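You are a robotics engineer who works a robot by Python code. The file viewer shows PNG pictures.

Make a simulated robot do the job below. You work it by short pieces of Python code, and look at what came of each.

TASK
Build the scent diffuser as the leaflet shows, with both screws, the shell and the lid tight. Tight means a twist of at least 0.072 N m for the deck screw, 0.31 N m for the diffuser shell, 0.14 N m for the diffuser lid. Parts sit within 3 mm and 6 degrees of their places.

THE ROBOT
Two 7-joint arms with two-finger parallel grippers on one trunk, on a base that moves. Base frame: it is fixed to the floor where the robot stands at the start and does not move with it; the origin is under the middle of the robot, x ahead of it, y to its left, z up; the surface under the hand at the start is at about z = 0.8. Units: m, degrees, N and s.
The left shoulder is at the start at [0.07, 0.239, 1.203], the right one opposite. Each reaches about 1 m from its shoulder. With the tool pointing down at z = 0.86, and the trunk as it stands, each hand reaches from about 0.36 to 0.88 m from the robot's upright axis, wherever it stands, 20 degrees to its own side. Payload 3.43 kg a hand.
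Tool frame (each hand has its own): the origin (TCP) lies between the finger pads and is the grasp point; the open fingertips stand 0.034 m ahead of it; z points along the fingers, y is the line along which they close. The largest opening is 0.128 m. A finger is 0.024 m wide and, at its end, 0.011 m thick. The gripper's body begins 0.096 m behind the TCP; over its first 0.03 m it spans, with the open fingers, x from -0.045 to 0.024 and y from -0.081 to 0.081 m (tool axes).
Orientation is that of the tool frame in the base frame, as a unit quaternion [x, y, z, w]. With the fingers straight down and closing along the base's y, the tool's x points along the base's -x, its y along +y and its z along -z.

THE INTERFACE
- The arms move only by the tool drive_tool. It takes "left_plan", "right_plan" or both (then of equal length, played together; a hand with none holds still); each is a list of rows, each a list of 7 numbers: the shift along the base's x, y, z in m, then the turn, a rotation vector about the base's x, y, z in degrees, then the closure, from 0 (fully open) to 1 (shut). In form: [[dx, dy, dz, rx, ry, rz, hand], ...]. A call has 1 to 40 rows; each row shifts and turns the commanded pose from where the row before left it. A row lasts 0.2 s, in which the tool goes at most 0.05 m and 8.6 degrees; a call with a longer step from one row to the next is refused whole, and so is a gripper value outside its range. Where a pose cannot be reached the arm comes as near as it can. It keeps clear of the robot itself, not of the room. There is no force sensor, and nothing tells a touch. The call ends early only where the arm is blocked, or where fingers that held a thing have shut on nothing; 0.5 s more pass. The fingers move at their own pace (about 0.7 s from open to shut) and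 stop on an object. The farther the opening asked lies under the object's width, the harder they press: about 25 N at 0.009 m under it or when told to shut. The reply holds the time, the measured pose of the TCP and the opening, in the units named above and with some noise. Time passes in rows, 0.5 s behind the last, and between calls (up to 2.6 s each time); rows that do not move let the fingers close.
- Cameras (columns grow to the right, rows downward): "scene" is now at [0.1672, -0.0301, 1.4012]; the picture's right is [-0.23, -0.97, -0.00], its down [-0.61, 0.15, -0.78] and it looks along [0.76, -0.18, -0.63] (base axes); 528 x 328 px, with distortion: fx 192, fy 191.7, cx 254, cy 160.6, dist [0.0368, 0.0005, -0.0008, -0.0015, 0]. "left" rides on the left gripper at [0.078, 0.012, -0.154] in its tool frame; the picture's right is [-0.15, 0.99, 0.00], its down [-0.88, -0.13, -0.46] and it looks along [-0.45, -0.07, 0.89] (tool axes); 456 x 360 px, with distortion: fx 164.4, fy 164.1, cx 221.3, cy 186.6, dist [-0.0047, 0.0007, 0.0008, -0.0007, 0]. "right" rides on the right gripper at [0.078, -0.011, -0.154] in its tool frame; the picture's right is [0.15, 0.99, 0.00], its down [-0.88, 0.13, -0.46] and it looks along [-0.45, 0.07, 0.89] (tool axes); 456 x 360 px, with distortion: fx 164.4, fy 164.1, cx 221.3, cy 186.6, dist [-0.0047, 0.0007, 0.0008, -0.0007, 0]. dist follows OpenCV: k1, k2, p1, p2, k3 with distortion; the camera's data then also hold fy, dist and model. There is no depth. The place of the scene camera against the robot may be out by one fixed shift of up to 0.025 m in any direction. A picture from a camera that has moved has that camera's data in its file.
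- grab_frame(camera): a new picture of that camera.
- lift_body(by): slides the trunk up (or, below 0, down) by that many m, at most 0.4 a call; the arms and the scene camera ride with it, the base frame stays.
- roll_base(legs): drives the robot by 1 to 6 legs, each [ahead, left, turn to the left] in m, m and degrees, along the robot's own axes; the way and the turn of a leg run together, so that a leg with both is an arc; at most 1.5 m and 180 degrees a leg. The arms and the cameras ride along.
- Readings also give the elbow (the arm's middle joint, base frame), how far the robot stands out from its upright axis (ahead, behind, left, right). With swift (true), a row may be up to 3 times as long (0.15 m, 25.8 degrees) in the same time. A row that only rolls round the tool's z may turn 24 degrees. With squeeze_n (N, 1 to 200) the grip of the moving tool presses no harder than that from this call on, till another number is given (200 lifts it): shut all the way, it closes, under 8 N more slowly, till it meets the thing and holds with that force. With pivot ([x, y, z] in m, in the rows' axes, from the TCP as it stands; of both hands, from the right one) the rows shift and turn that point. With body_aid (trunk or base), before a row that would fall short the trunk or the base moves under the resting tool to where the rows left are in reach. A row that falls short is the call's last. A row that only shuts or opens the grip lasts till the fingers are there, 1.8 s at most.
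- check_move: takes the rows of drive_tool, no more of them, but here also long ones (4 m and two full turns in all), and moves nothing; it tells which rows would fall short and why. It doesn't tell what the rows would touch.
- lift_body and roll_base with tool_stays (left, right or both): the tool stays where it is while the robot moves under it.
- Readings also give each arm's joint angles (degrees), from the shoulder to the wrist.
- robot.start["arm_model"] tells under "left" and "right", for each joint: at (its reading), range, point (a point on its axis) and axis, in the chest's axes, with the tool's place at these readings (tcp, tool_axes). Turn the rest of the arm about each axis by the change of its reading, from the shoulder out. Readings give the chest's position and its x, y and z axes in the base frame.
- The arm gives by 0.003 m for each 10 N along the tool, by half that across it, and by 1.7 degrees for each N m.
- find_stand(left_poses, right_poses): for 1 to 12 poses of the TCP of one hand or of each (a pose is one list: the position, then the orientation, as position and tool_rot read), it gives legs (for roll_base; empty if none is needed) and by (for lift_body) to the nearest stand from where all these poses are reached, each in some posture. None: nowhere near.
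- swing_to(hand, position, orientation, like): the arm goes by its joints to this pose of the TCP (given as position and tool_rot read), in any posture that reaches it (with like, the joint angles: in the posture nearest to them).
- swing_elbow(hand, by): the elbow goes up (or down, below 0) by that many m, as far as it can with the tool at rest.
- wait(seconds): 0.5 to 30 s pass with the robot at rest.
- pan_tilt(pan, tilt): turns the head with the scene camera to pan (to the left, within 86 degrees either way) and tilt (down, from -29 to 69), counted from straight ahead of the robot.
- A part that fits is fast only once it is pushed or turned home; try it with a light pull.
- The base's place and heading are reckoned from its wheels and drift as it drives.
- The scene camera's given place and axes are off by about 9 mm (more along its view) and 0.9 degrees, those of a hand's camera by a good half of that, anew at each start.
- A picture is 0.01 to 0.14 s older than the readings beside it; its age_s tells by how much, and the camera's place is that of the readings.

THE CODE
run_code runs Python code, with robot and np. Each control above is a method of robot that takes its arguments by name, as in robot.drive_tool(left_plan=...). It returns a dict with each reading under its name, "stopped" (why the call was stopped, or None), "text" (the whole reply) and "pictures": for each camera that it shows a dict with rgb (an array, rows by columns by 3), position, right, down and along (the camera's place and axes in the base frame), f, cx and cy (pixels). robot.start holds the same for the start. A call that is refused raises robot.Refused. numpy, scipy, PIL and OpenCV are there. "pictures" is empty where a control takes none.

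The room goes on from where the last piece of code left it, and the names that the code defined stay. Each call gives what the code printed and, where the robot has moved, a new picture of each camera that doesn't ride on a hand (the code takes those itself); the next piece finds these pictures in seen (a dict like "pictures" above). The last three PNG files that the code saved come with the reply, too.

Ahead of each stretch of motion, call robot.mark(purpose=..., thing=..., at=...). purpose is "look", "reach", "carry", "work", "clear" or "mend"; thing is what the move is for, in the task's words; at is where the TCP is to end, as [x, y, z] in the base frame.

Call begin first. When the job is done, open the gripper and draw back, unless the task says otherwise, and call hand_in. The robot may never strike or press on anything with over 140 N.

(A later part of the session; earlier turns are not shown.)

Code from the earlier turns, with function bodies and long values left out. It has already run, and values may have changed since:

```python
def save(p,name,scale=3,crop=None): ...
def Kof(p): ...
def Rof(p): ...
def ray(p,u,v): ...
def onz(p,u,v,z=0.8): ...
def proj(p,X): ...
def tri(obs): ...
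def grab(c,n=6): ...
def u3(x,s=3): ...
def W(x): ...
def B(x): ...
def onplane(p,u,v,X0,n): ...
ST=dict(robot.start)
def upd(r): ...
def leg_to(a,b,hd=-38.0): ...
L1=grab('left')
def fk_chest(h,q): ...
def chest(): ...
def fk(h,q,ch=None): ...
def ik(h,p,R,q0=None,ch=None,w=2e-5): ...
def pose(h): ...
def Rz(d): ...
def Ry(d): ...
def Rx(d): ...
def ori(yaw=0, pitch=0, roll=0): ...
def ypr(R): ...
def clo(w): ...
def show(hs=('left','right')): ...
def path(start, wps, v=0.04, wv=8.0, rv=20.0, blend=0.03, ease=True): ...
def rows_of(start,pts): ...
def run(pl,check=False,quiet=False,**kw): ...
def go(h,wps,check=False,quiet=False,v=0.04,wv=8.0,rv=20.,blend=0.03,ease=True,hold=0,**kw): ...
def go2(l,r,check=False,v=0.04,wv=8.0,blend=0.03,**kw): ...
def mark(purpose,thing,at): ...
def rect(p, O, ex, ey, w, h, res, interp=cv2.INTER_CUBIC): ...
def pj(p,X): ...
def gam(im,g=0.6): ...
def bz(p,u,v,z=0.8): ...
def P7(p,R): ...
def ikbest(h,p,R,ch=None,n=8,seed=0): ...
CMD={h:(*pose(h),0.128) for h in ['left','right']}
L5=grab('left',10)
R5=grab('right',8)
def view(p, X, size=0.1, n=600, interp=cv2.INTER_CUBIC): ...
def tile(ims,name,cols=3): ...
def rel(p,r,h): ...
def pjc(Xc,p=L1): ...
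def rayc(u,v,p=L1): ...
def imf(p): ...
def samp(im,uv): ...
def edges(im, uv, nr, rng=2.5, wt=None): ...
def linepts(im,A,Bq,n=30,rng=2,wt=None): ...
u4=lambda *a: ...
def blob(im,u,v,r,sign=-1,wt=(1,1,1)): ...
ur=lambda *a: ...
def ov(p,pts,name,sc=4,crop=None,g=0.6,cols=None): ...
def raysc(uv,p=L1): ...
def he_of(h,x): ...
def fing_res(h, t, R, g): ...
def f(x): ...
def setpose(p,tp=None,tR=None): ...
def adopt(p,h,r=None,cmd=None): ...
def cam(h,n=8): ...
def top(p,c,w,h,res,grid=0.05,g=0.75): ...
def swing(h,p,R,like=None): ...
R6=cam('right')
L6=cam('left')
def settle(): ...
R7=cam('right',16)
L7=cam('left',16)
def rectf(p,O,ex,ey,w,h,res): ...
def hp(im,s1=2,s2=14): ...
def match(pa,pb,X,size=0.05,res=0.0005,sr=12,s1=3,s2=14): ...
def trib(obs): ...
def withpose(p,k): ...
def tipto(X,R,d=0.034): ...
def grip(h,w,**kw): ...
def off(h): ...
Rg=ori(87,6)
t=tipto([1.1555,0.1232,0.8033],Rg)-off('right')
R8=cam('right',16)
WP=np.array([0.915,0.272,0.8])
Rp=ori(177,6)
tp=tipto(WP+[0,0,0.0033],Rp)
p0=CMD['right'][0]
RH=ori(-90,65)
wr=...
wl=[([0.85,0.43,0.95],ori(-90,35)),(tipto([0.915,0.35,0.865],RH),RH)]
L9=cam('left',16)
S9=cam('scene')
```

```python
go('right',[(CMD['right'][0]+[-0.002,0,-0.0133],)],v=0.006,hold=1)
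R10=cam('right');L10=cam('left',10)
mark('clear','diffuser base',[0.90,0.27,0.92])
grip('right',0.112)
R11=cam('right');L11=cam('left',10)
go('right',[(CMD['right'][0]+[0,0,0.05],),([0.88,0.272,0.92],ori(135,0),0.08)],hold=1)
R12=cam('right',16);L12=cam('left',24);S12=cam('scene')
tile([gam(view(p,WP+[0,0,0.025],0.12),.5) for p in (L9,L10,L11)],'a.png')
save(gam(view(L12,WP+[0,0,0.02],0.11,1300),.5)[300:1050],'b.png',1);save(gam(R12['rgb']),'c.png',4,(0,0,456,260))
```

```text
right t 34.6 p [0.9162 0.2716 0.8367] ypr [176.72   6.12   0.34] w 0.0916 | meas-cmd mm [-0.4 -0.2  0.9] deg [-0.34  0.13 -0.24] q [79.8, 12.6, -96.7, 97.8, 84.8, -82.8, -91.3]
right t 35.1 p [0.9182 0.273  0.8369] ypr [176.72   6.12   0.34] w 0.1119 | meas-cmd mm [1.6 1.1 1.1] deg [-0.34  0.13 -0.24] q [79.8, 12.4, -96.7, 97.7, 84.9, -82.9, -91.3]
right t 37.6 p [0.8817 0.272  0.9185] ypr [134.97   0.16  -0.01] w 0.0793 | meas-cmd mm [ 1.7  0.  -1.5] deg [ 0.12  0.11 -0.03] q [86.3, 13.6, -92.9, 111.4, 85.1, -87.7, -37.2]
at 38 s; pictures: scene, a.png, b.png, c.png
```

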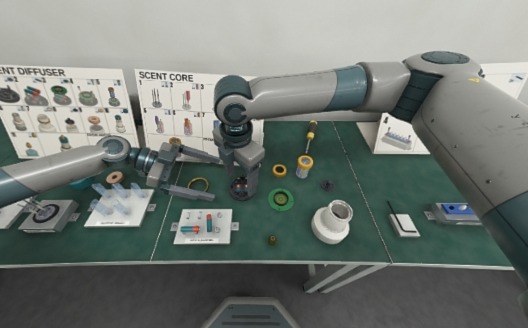

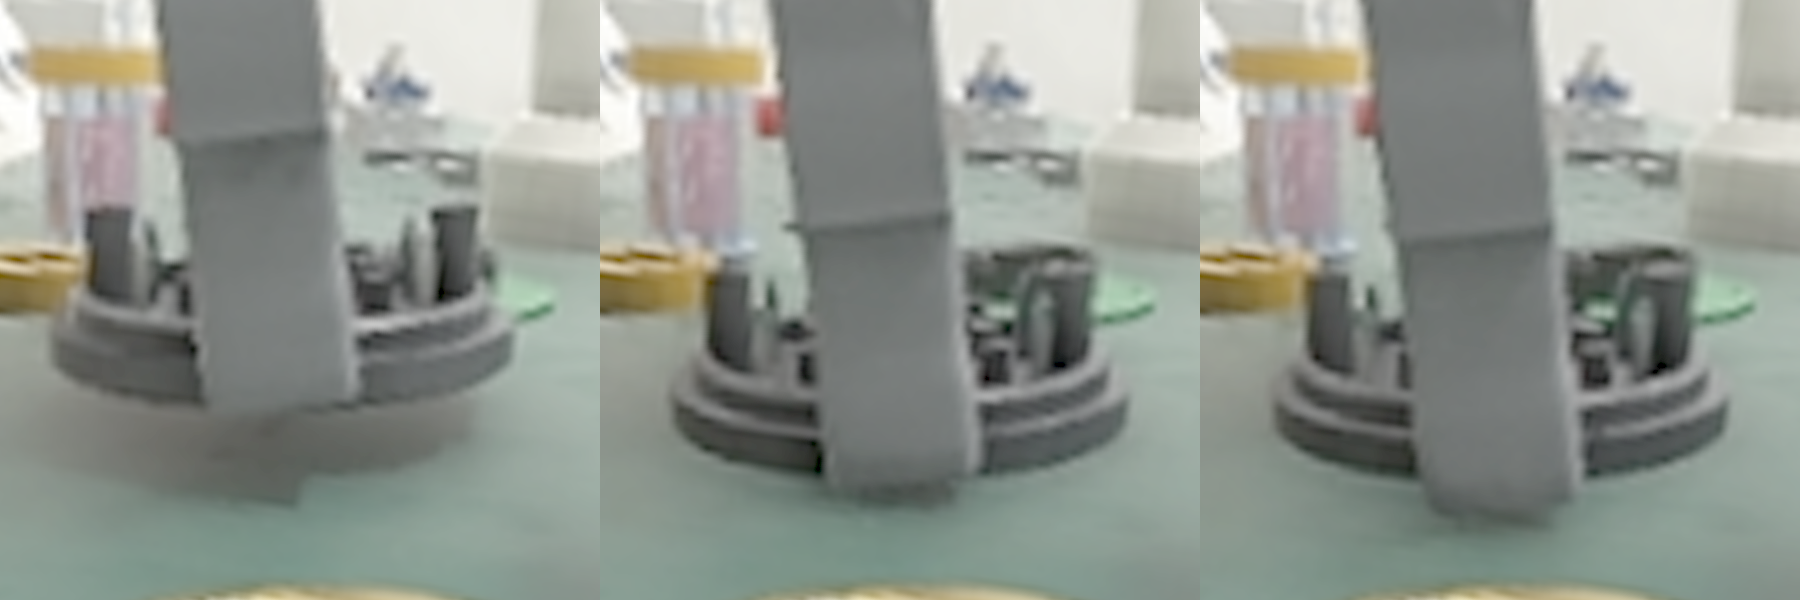

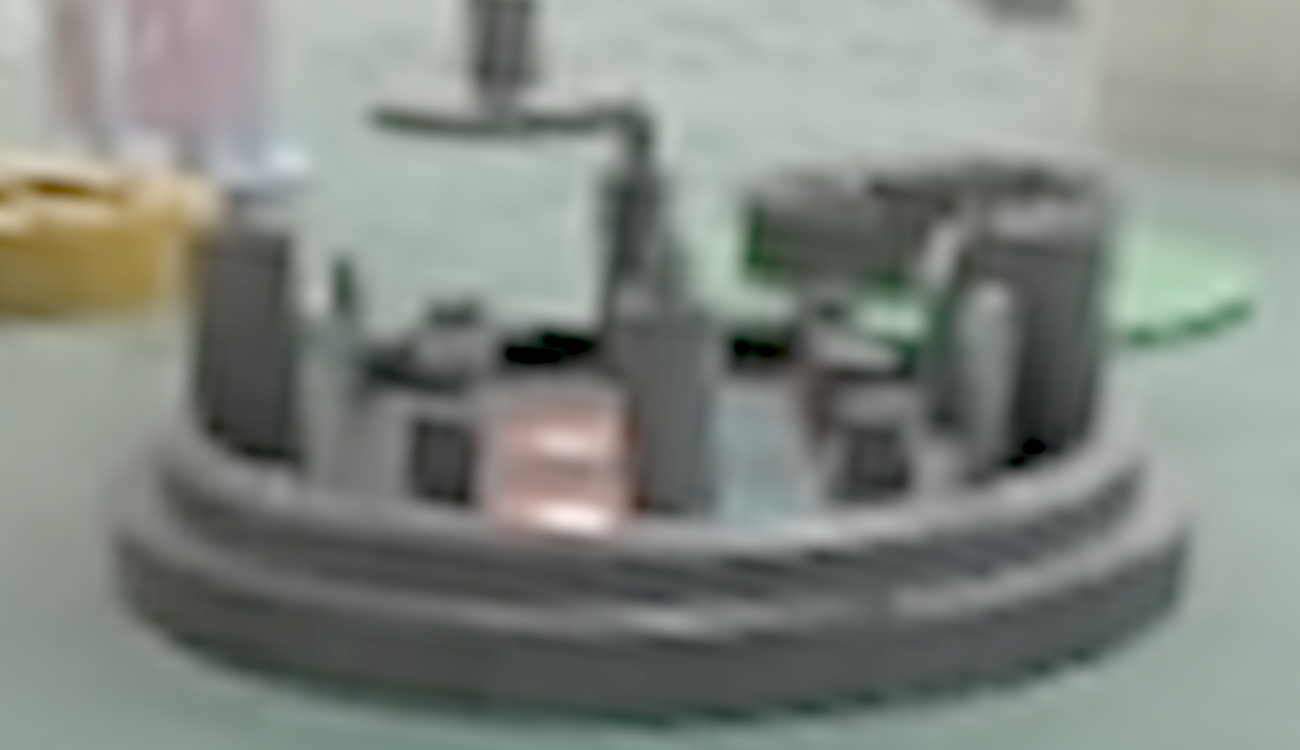

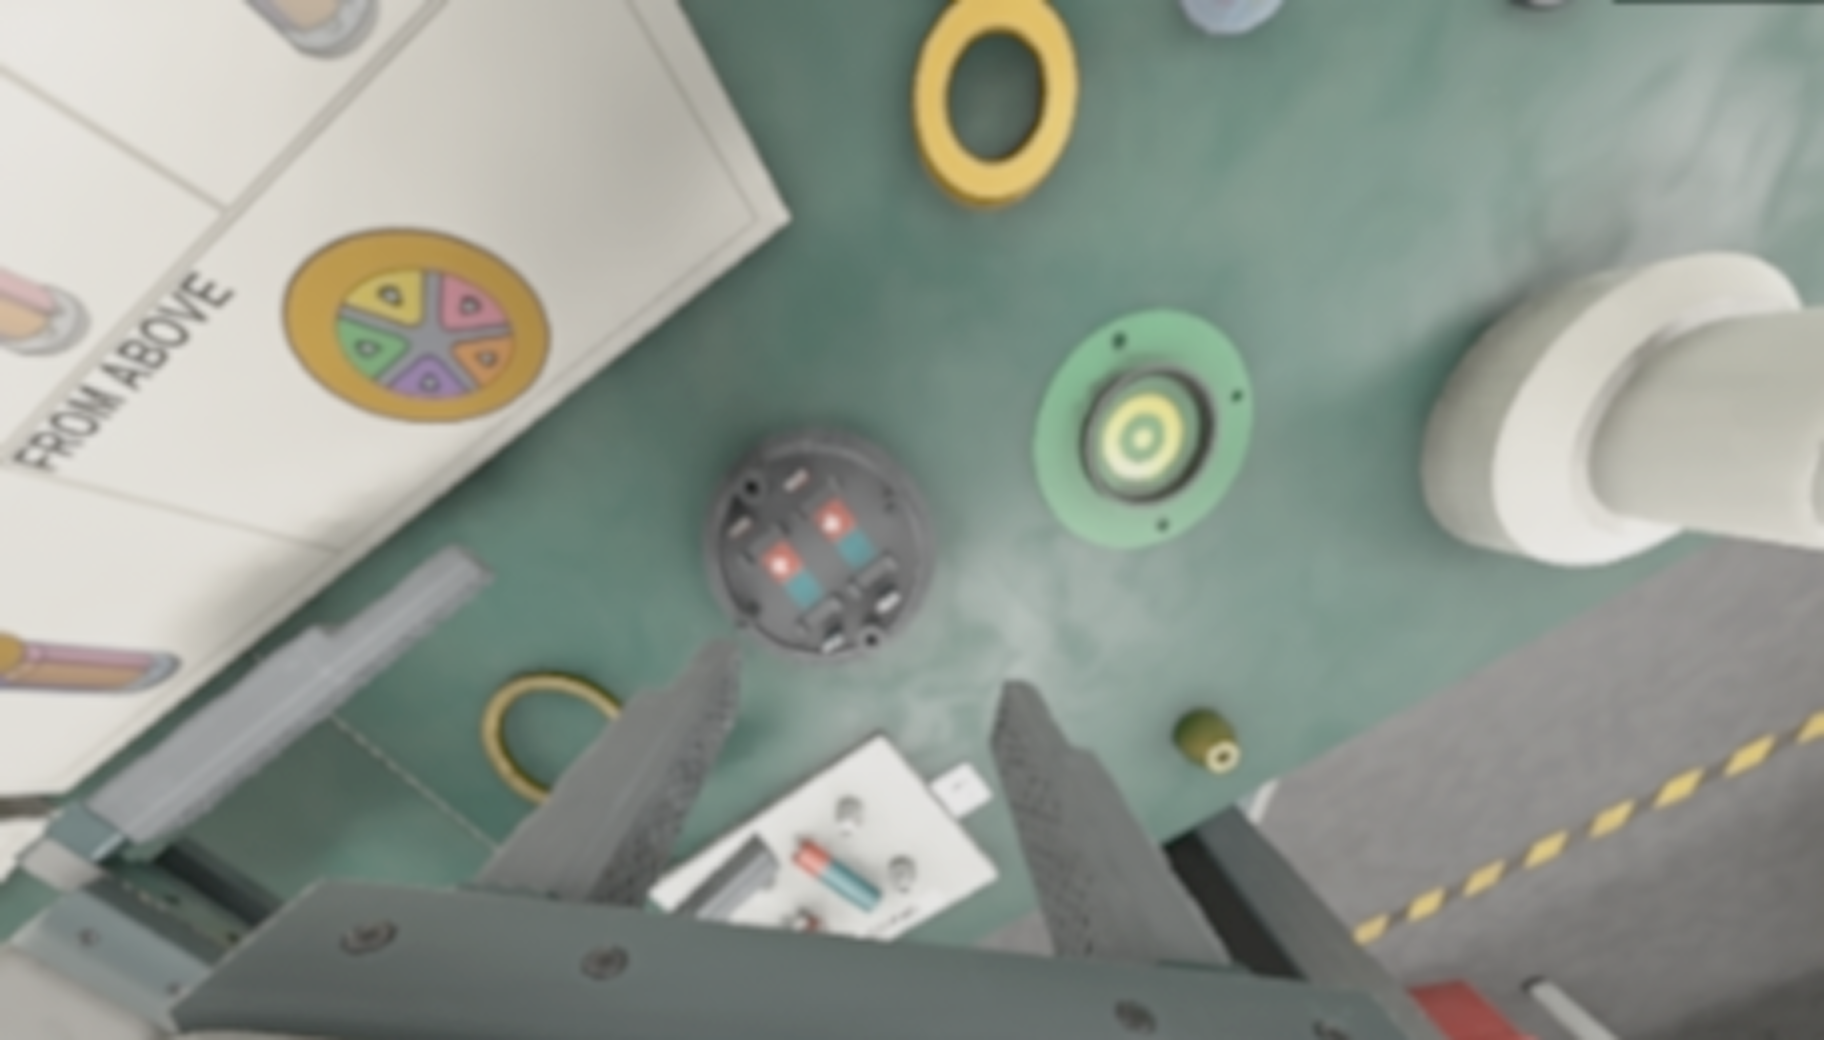

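```python
def stretch(im,lo=1,hi=99):
    a,b=np.percentile(im,[lo,hi]);return np.clip((im.astype(float)-a)/(b-a)*255,0,255).astype(np.uint8)
def deblur(p,s=0.9,k=0.01):
    q=dict(p);im=imf(p);im=np.pad(im,((16,16),(16,16),(0,0)),'edge');fy=np.fft.fftfreq(im.shape[0])[:,None];fx=np.fft.fftfreq(im.shape[1])[None]
    H=np.exp(-2*np.pi**2*s*s*(fx*fx+fy*fy));G=H*(1+k)/(H*H+k)
    o=np.real(np.fft.ifft2(np.fft.fft2(im,axes=(0,1))*G[...,None],axes=(0,1)))[16:-16,16:-16]
    q['f32']=o.astype(np.float32);q['rgb']=np.clip(o+.5,0,255).astype(np.uint8);return q
R12=cam('right',40)
tile([stretch(top(p,[0.876,0.148,0.803],0.1,0.1,0.1/600,0.01,1)) for p in (deblur(R12),deblur(R11),deblur(R7),deblur(R6),L1,S12)],'a.png')
tile([stretch(top(deblur(p),WP+[0,0,0.027],0.11,0.11,0.11/900,0.01,.6)) for p in (R12,R11)],'b.png',2)
```

```text
at 38 s; pictures: a.png, b.png
```

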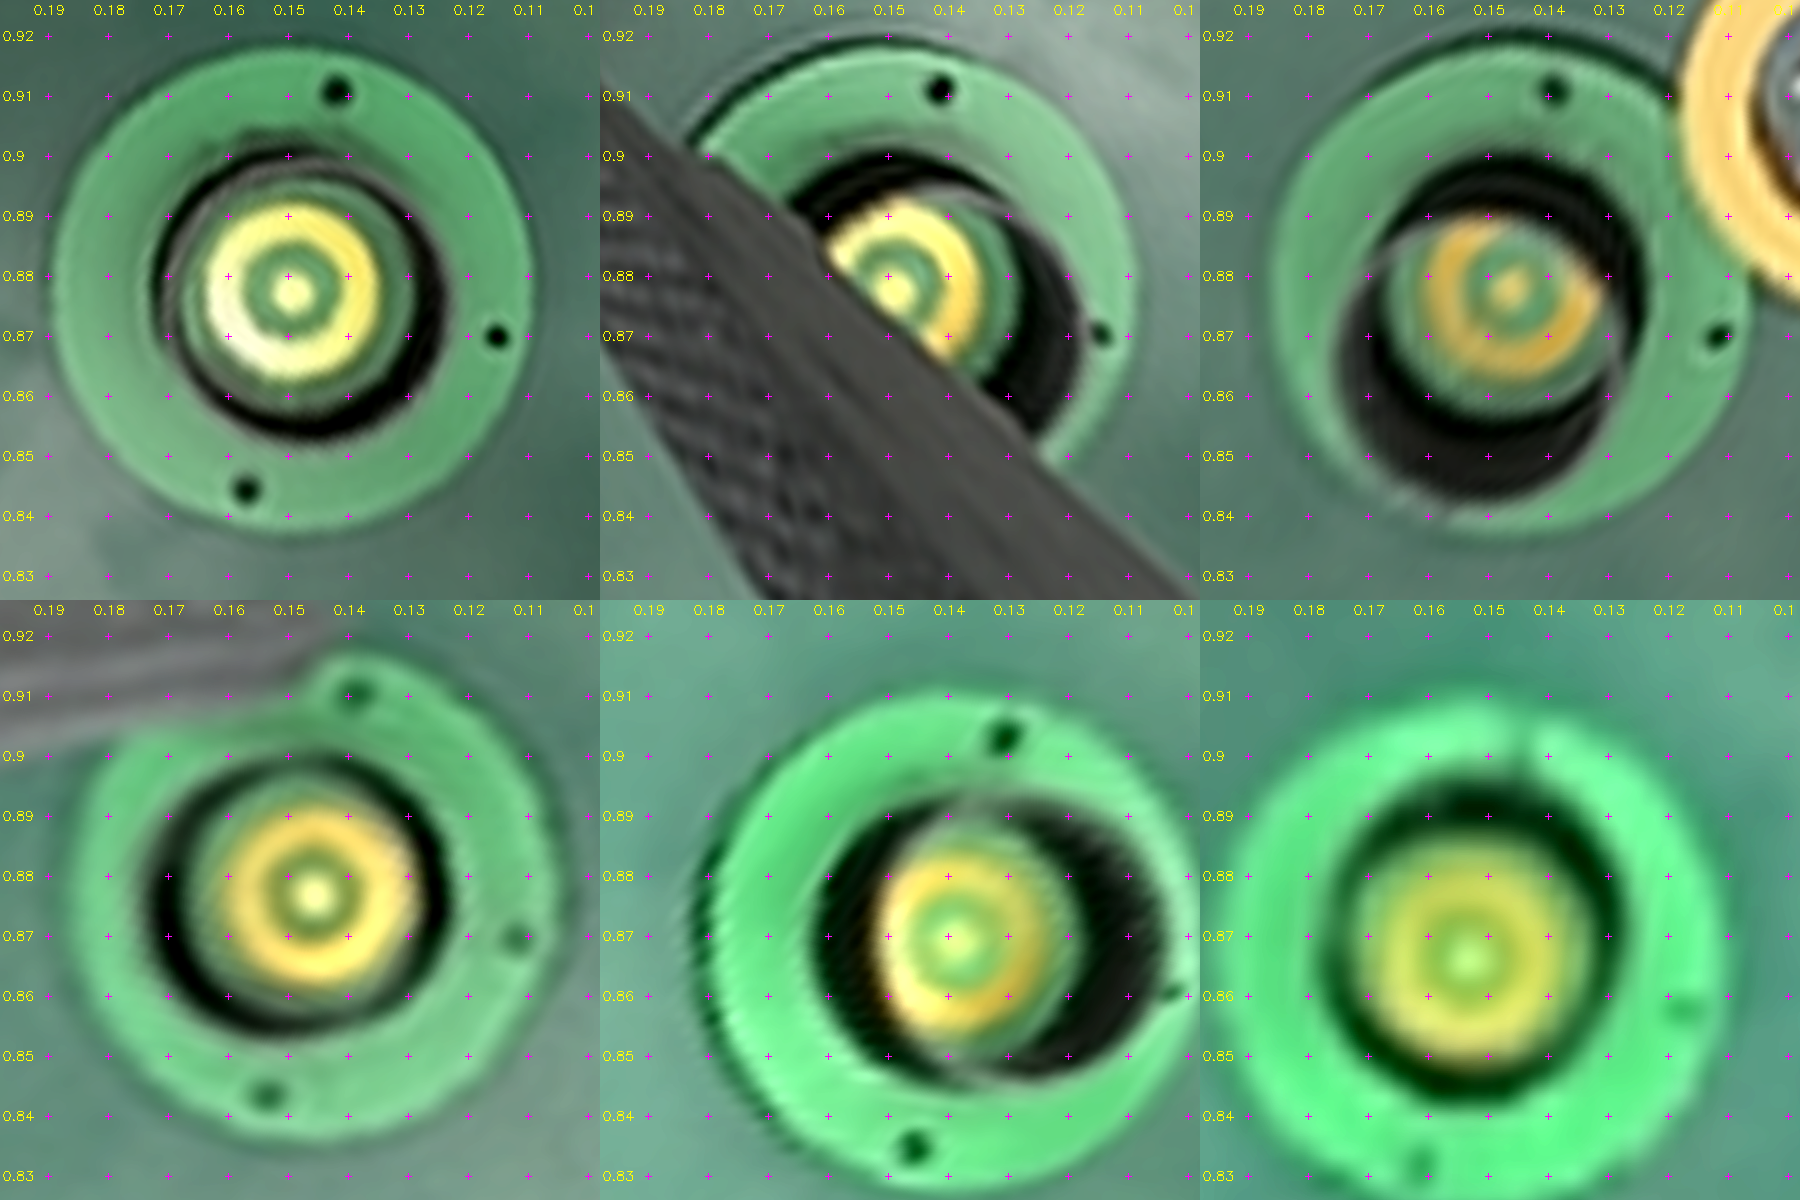

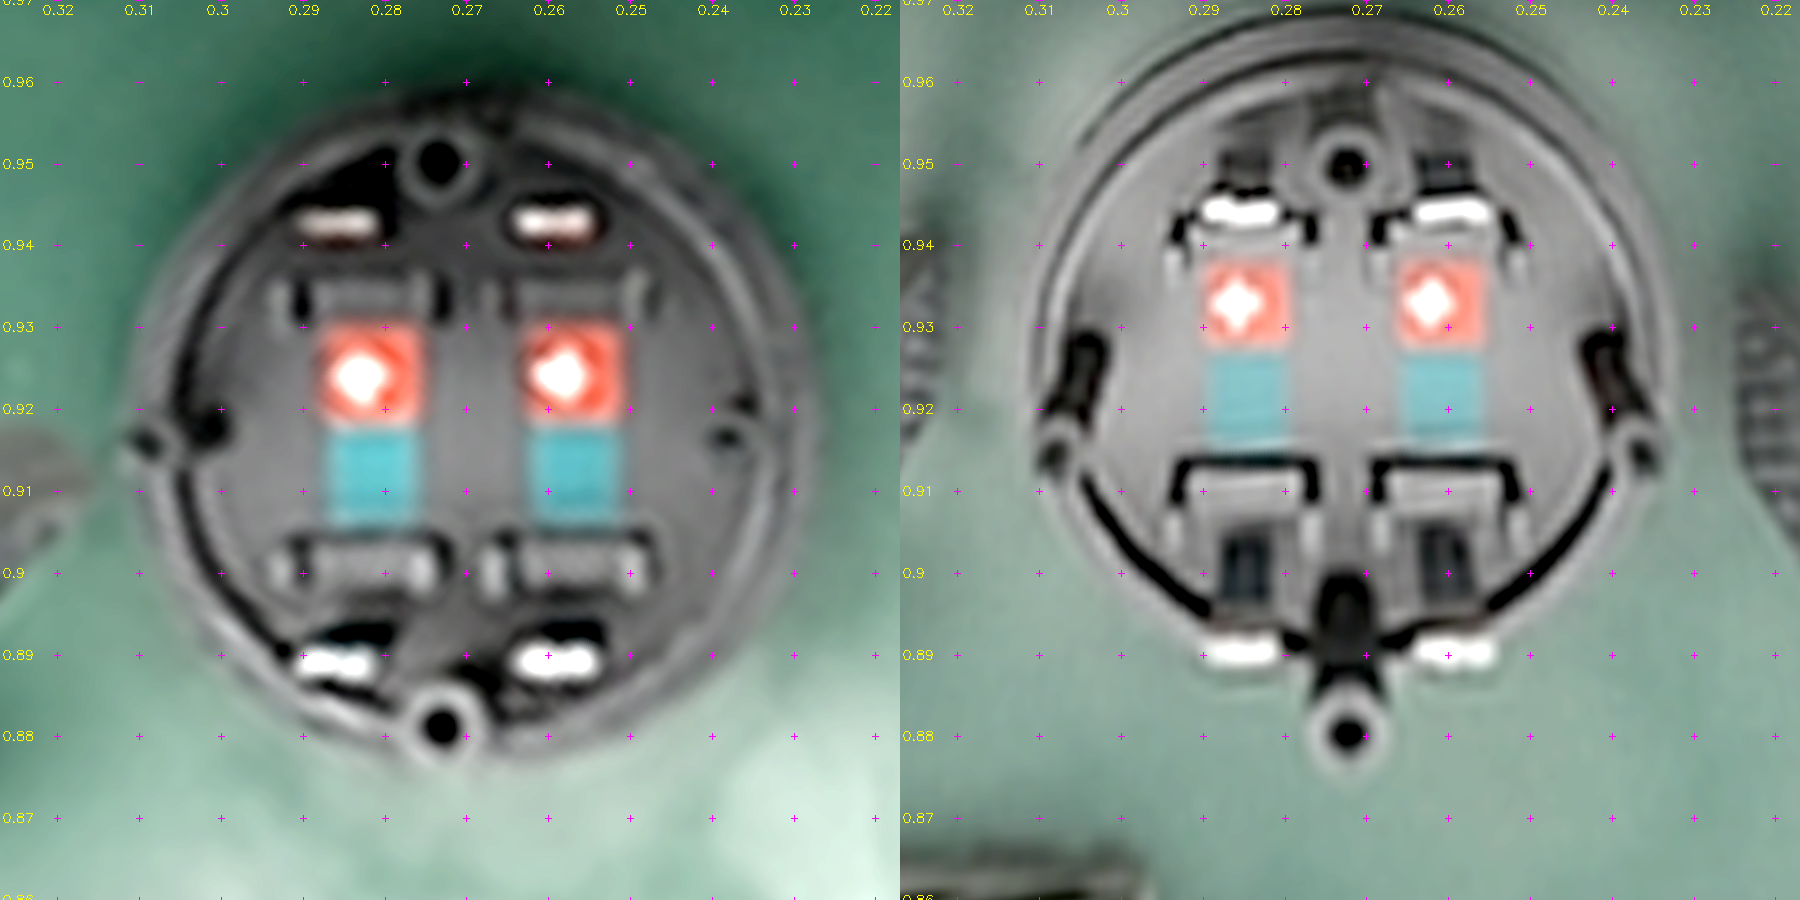

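```python
RH=ori(90,-65);RH0=CMD['left'][1]
pl=tipto([0.915,0.375,0.90],RH)
wl=[(pl,RH0@Rz(-25),0.112),(pl,RH0@Rz(-110)),(pl,RH0@Rz(-155)),(tipto([0.915,0.335,0.86],RH),RH)]
wr=[([0.79,0.29,0.92],ori(90),0.04)]
go2(wl,wr,check=True)
go('right',wr+[([0.77,0.408,0.9],),([0.77,0.408,0.85],),([0.77,0.408,0.9],),([0.79,0.36,0.85],ori(190))],check=True)
mark('reach','diffuser base',tipto([0.915,0.264,0.812],RH))
go2(wl,wr,wv=8.5);settle()
print(B(ST['left_elbow']),B(ST['right_elbow']))
R13=cam('right',24);L13=cam('left',16);S13=cam('scene')
save(gam(L13['rgb'],.6),'a.png',4,(0,0,456,260));save(gam(deblur(R13)['rgb']),'b.png',4,(0,0,456,260));save(S13,'c.png',3)
```

```text
24 rows; every row is in reach
24 rows; every row is in reach
left t 42.7 p [0.9153 0.3654 0.8734] ypr [ 90.68 -65.23   0.62] w 0.112 | meas-cmd mm [ 0.3 -0.5 -1. ] deg [-0.24  0.26  0.11] q [67.4, 56.9, -96.4, 108.5, 143.3, -31.5, 93.0]
right t 42.7 p [0.7889 0.2897 0.9205] ypr [89.95 -0.15 -0.05] w 0.0394 | meas-cmd mm [-1.1 -0.3  0.5] deg [-0.15 -0.05 -0.05] q [84.3, 8.7, -92.2, 123.1, 83.5, -90.7, 24.0]
[0.7078 0.8197 1.0987] [ 0.8942 -0.0312  1.1579]
at 43 s; pictures: scene, a.png, b.png, c.png
```

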